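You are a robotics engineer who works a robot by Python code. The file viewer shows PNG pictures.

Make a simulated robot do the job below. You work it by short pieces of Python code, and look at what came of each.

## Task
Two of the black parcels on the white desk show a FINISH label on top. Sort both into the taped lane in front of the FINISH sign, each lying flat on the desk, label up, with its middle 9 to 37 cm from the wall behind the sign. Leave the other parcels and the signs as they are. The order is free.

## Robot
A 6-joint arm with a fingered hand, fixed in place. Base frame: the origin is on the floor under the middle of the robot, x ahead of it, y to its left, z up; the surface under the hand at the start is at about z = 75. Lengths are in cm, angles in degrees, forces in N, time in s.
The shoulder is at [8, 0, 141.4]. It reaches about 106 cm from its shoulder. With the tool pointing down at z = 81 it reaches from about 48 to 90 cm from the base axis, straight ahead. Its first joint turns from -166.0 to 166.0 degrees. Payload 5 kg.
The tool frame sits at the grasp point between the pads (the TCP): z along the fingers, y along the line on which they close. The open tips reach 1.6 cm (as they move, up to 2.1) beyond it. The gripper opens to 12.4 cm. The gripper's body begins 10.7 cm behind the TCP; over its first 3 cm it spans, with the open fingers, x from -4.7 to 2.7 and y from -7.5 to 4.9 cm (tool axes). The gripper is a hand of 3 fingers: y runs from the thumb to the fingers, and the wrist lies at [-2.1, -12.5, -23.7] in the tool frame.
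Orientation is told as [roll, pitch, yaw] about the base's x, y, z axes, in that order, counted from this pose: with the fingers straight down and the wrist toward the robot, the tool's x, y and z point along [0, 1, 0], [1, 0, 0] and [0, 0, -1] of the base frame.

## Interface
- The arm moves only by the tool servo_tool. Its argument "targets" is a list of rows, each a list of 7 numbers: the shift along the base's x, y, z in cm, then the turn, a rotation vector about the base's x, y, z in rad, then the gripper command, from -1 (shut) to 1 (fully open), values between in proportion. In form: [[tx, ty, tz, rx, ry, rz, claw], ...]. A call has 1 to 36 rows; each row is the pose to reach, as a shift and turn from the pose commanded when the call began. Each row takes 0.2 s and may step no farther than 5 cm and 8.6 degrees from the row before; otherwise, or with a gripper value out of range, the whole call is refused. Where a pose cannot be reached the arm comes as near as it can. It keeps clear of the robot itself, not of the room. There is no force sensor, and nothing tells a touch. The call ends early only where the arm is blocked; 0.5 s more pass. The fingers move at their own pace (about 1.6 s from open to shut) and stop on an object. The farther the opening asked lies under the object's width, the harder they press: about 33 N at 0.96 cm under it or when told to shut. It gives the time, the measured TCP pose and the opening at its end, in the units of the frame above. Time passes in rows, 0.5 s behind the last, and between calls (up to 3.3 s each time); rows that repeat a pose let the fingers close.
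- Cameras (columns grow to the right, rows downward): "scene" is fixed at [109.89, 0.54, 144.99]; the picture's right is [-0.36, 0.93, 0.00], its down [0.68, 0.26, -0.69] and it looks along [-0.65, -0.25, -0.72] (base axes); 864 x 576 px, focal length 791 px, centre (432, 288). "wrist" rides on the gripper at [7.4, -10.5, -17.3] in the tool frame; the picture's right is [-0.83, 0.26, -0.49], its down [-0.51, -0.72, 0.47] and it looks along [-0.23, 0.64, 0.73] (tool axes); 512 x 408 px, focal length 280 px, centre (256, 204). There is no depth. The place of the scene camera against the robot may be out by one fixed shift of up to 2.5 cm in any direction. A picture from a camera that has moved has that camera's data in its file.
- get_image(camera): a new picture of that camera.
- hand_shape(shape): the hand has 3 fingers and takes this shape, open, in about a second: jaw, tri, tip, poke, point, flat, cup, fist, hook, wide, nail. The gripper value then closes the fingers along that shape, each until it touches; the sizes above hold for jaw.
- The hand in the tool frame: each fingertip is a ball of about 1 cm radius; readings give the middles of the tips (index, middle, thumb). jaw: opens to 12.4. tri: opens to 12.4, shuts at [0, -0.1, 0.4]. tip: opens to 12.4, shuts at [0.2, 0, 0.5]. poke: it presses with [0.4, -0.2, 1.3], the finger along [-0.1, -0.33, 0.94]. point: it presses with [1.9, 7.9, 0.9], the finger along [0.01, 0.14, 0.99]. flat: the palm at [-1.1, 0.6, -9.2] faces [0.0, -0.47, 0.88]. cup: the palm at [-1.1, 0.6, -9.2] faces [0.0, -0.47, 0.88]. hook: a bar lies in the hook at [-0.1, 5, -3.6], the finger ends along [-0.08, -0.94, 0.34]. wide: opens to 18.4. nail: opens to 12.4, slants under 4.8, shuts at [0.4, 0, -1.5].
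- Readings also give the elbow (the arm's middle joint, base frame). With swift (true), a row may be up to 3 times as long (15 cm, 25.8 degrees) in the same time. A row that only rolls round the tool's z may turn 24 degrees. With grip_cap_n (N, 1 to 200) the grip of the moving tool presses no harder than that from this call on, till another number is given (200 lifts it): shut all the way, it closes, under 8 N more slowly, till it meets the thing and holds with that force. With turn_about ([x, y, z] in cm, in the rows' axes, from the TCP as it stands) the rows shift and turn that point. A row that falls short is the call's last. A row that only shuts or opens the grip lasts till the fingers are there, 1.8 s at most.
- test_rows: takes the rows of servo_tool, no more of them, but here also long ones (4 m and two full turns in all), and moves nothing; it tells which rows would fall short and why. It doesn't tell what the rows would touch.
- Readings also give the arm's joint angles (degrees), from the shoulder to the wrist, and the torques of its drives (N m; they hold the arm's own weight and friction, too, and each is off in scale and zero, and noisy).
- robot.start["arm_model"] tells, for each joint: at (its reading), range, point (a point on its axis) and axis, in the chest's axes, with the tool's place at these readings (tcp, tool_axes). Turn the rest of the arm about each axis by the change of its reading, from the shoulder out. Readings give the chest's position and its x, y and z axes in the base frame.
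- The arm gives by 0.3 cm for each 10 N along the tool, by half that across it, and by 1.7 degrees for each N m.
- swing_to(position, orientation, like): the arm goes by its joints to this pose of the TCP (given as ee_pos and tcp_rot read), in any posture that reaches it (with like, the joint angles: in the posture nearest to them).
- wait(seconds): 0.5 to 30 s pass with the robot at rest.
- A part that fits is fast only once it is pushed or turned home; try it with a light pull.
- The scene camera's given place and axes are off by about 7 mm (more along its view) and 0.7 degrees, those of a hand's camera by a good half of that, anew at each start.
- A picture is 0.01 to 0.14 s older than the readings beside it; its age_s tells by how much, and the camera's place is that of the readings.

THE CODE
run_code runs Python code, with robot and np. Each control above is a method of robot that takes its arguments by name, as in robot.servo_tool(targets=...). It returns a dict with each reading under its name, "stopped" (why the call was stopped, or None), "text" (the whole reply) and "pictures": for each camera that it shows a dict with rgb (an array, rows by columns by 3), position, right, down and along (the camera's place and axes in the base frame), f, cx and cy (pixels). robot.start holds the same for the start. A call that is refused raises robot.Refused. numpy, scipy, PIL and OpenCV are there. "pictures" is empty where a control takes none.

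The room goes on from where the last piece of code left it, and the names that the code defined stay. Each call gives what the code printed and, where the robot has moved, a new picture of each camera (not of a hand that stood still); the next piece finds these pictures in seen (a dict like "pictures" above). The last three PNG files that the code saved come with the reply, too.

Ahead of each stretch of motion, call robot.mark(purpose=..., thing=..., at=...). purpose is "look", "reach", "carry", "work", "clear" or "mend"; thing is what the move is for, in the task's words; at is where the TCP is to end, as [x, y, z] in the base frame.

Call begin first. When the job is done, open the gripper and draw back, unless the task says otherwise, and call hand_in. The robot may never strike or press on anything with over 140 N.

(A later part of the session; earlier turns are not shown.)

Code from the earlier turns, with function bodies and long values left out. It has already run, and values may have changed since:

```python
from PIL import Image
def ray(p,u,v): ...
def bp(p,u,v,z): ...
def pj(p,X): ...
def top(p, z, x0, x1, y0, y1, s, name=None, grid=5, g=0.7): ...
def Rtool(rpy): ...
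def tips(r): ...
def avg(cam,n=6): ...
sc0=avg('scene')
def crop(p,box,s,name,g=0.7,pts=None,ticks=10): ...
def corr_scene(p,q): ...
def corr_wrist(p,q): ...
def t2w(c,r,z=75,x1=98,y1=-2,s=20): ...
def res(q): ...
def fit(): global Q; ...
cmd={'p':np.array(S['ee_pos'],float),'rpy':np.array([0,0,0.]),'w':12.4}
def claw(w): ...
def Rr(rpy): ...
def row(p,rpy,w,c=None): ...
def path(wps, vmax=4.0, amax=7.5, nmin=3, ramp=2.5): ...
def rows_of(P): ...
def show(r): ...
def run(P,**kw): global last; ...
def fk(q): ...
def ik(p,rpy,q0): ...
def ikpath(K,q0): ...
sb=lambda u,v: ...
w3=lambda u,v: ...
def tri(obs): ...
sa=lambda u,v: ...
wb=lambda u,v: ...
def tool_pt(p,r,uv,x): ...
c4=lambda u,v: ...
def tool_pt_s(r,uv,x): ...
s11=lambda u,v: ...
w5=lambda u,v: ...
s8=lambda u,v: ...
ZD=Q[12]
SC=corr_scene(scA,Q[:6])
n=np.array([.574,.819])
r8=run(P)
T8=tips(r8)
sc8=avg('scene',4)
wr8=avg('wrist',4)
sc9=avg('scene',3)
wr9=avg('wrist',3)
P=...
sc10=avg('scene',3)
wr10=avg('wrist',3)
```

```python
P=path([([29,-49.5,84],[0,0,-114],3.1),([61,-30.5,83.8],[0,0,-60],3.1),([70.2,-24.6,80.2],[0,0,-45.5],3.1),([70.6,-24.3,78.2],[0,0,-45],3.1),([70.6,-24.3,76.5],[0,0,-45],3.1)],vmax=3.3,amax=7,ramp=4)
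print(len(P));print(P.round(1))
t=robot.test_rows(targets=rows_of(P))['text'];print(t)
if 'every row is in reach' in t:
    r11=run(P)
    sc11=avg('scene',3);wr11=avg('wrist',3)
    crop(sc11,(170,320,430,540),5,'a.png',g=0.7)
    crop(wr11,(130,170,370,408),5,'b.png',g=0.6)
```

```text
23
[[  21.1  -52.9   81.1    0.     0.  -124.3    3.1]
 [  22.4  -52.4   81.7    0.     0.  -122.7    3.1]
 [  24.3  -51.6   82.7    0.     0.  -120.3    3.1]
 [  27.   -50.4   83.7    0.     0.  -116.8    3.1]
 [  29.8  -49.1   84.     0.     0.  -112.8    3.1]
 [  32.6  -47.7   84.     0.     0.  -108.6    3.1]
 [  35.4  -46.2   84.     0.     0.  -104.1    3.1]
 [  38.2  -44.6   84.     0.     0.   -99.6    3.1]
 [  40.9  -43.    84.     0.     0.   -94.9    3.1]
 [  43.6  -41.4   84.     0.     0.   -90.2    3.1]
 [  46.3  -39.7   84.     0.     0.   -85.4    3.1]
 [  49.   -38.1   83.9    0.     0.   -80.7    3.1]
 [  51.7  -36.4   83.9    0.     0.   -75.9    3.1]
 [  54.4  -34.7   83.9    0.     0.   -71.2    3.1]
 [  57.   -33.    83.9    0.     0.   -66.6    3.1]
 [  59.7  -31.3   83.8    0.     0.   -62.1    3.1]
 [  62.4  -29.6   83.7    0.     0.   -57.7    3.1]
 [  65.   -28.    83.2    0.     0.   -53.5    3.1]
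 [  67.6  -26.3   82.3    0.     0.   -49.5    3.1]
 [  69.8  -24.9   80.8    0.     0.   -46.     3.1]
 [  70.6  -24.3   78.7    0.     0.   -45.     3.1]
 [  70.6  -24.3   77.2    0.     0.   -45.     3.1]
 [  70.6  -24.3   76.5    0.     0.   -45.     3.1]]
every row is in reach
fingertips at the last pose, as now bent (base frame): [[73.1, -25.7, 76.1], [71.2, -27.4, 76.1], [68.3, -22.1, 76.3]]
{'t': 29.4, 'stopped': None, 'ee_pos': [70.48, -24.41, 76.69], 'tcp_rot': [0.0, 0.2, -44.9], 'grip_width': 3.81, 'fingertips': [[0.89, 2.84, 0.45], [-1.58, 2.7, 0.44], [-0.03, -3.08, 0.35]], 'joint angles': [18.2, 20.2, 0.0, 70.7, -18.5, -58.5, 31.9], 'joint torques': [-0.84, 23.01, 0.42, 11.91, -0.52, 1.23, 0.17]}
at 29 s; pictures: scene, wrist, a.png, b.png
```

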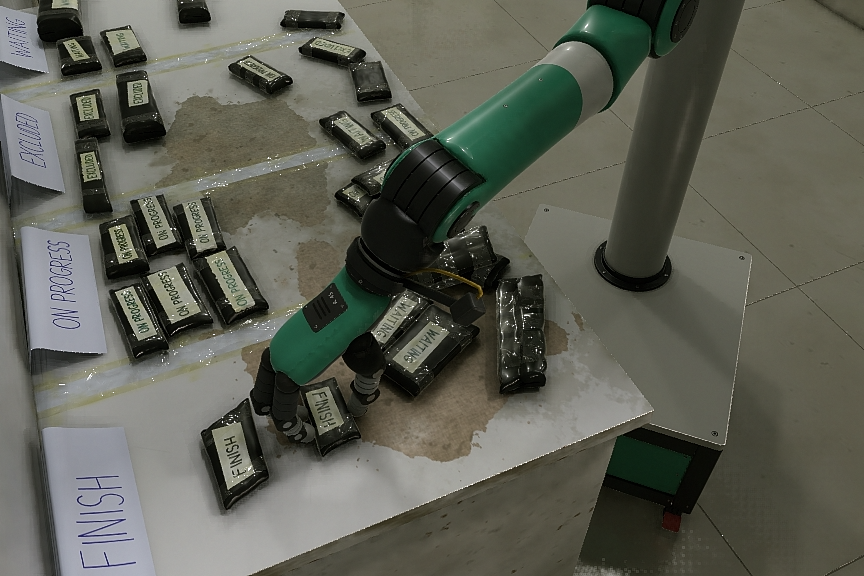

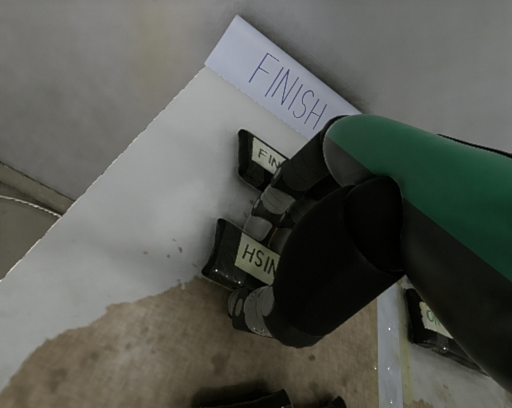

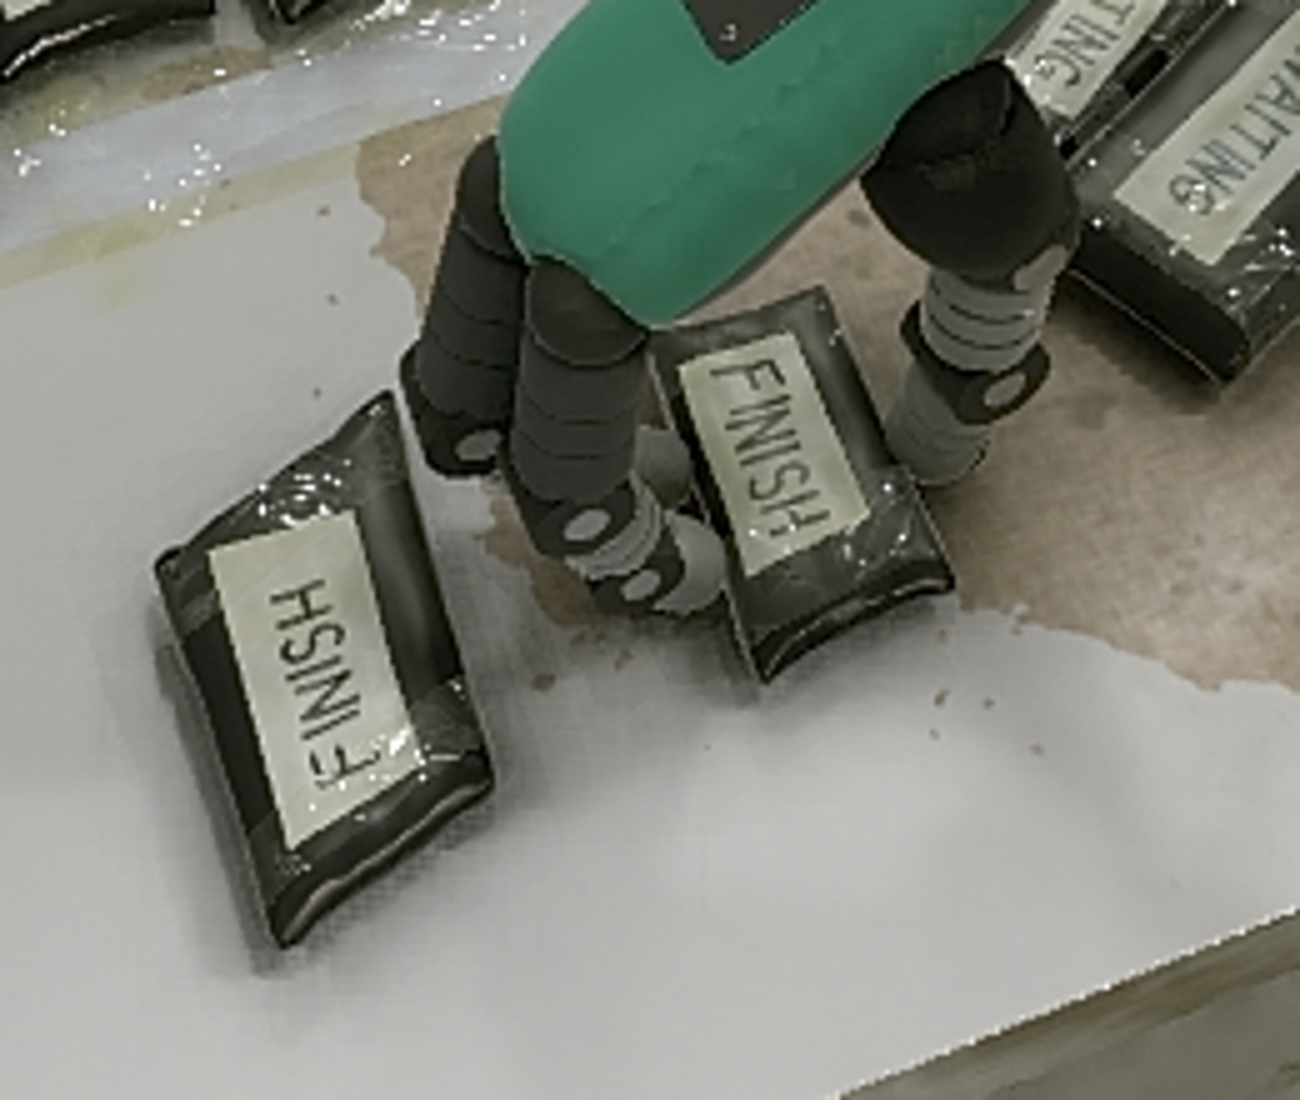

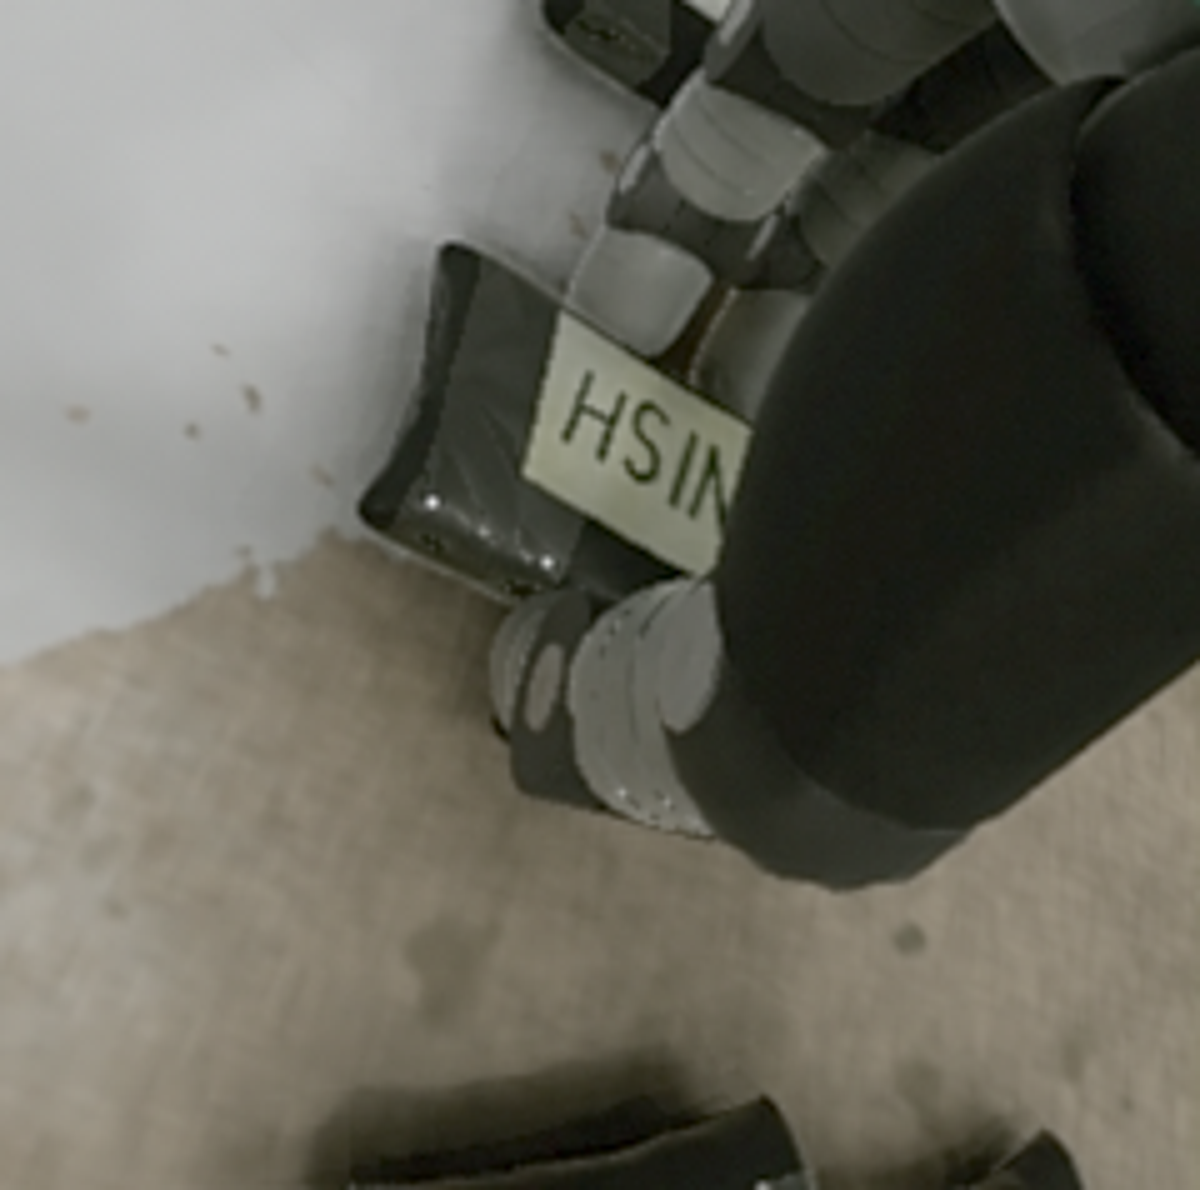

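```python
robot.mark(purpose="clear",thing="second FINISH parcel",at=[66,-22,96])
P=path([([70.5,-24.3,81.5],[0,0,-45],6),([66,-22,96],[0,0,-45],6)],vmax=3.8,ramp=2.5)
P[:,6]=np.where(P[:,2]<83,6.0,12.4)
P=np.vstack([np.r_[cmd['p'],cmd['rpy'],6.0],P])
print(P.round(1))
r12=run(P)
sc12=avg('scene',5);wr12=avg('wrist',4)
SCf=corr_scene(sc12,Q[:6]);W12=corr_wrist(wr12,Q[6:12])
top(SCf,ZD+0.8,55,98,-58,-5,20,'a.png',grid=5)
top(W12,ZD+0.8,55,98,-58,-5,20,'b.png',grid=5)
d=np.abs(sc12['rgb']-sc0['rgb']).mean(2)
Image.fromarray(np.clip(d*4,0,255).astype(np.uint8)).resize((1296,864)).save('c.png')
```

```text
[[ 70.6 -24.3  76.5   0.    0.  -45.    6. ]
 [ 70.6 -24.3  77.5   0.    0.  -45.    6. ]
 [ 70.5 -24.3  79.9   0.    0.  -45.    6. ]
 [ 70.4 -24.3  83.3   0.    0.  -45.   12.4]
 [ 69.8 -24.   86.7   0.    0.  -45.   12.4]
 [ 68.8 -23.5  89.9   0.    0.  -45.   12.4]
 [ 67.5 -22.8  93.    0.    0.  -45.   12.4]
 [ 66.5 -22.2  95.1   0.    0.  -45.   12.4]
 [ 66.  -22.   96.    0.    0.  -45.   12.4]]
{'t': 32.7, 'stopped': None, 'ee_pos': [65.86, -22.07, 96.12], 'tcp_rot': [0.0, 0.0, -44.9], 'grip_width': 12.19, 'fingertips': [[0.87, 7.08, 0.38], [-1.63, 7.19, 0.52], [-0.01, -7.36, 0.21]], 'joint angles': [17.3, 18.1, 0.0, 104.9, -16.2, -89.3, 22.9], 'joint torques': [-0.51, 22.11, 0.26, 10.79, -0.31, 1.33, 0.02]}
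at 33 s; pictures: scene, wrist, a.png, b.png, c.png
```

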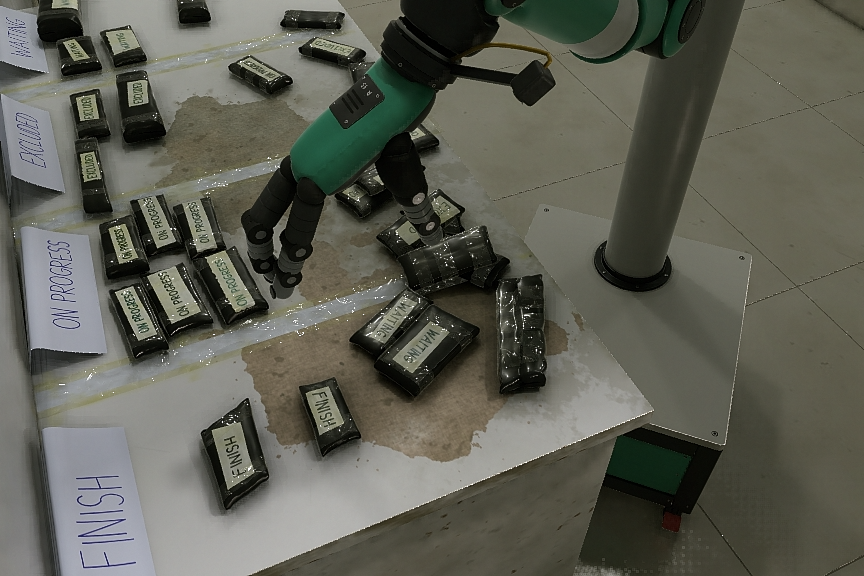

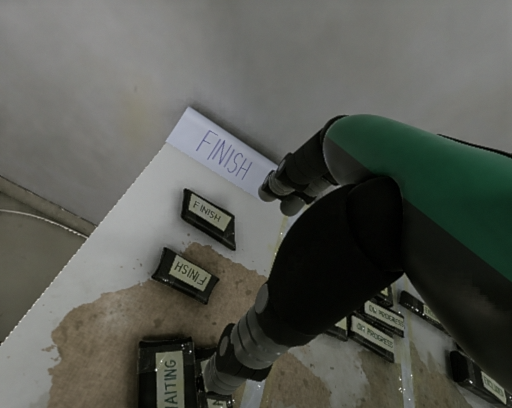

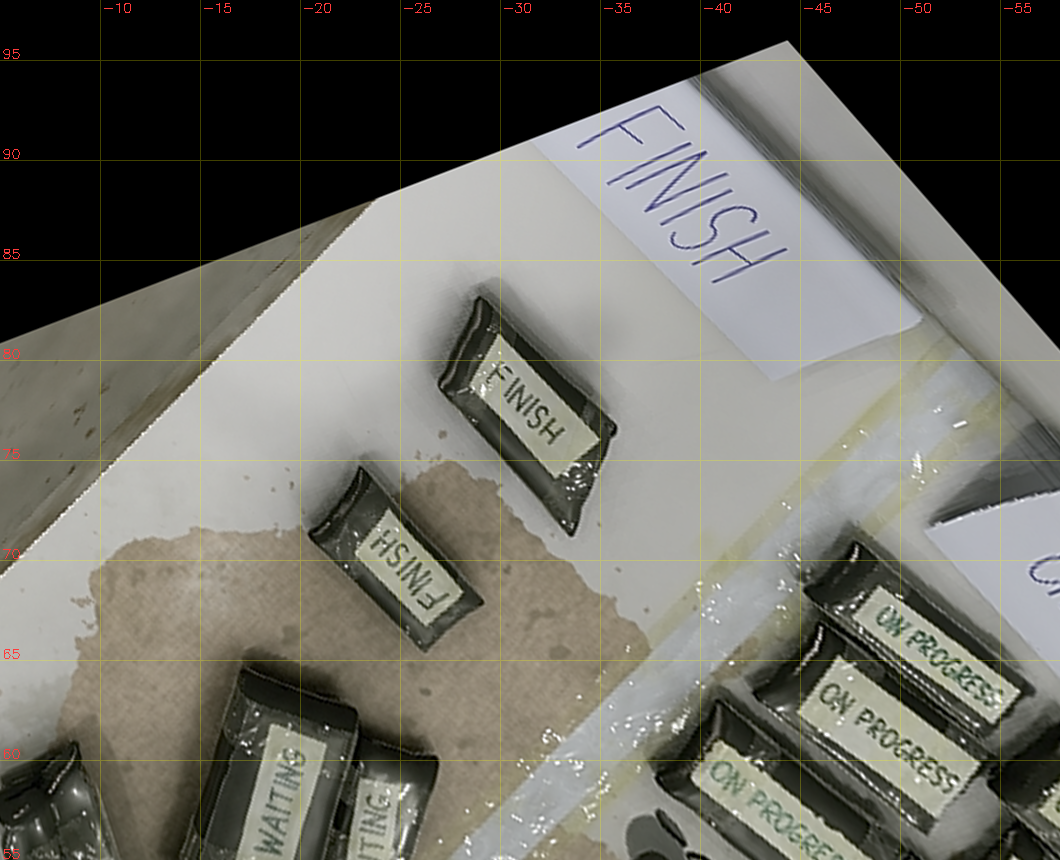

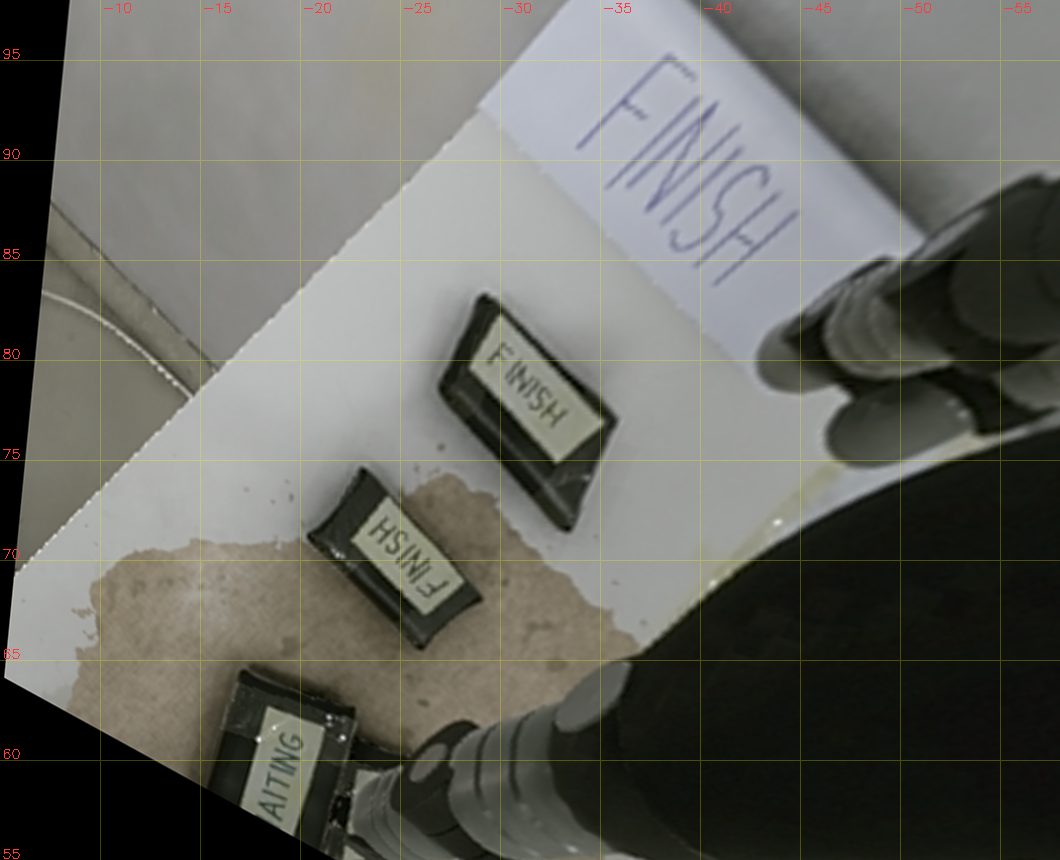

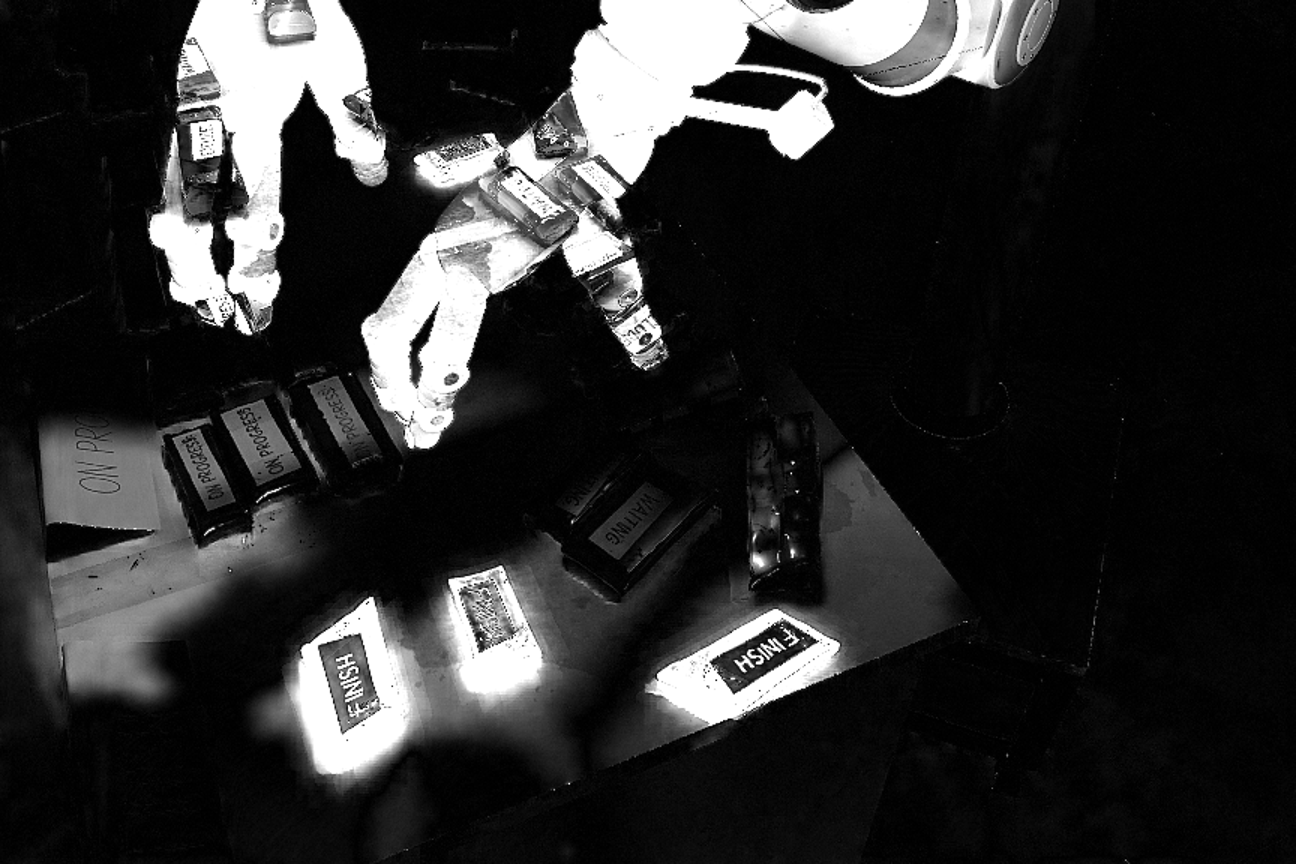

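Request:
hand_in()

```text
Handed in.
```

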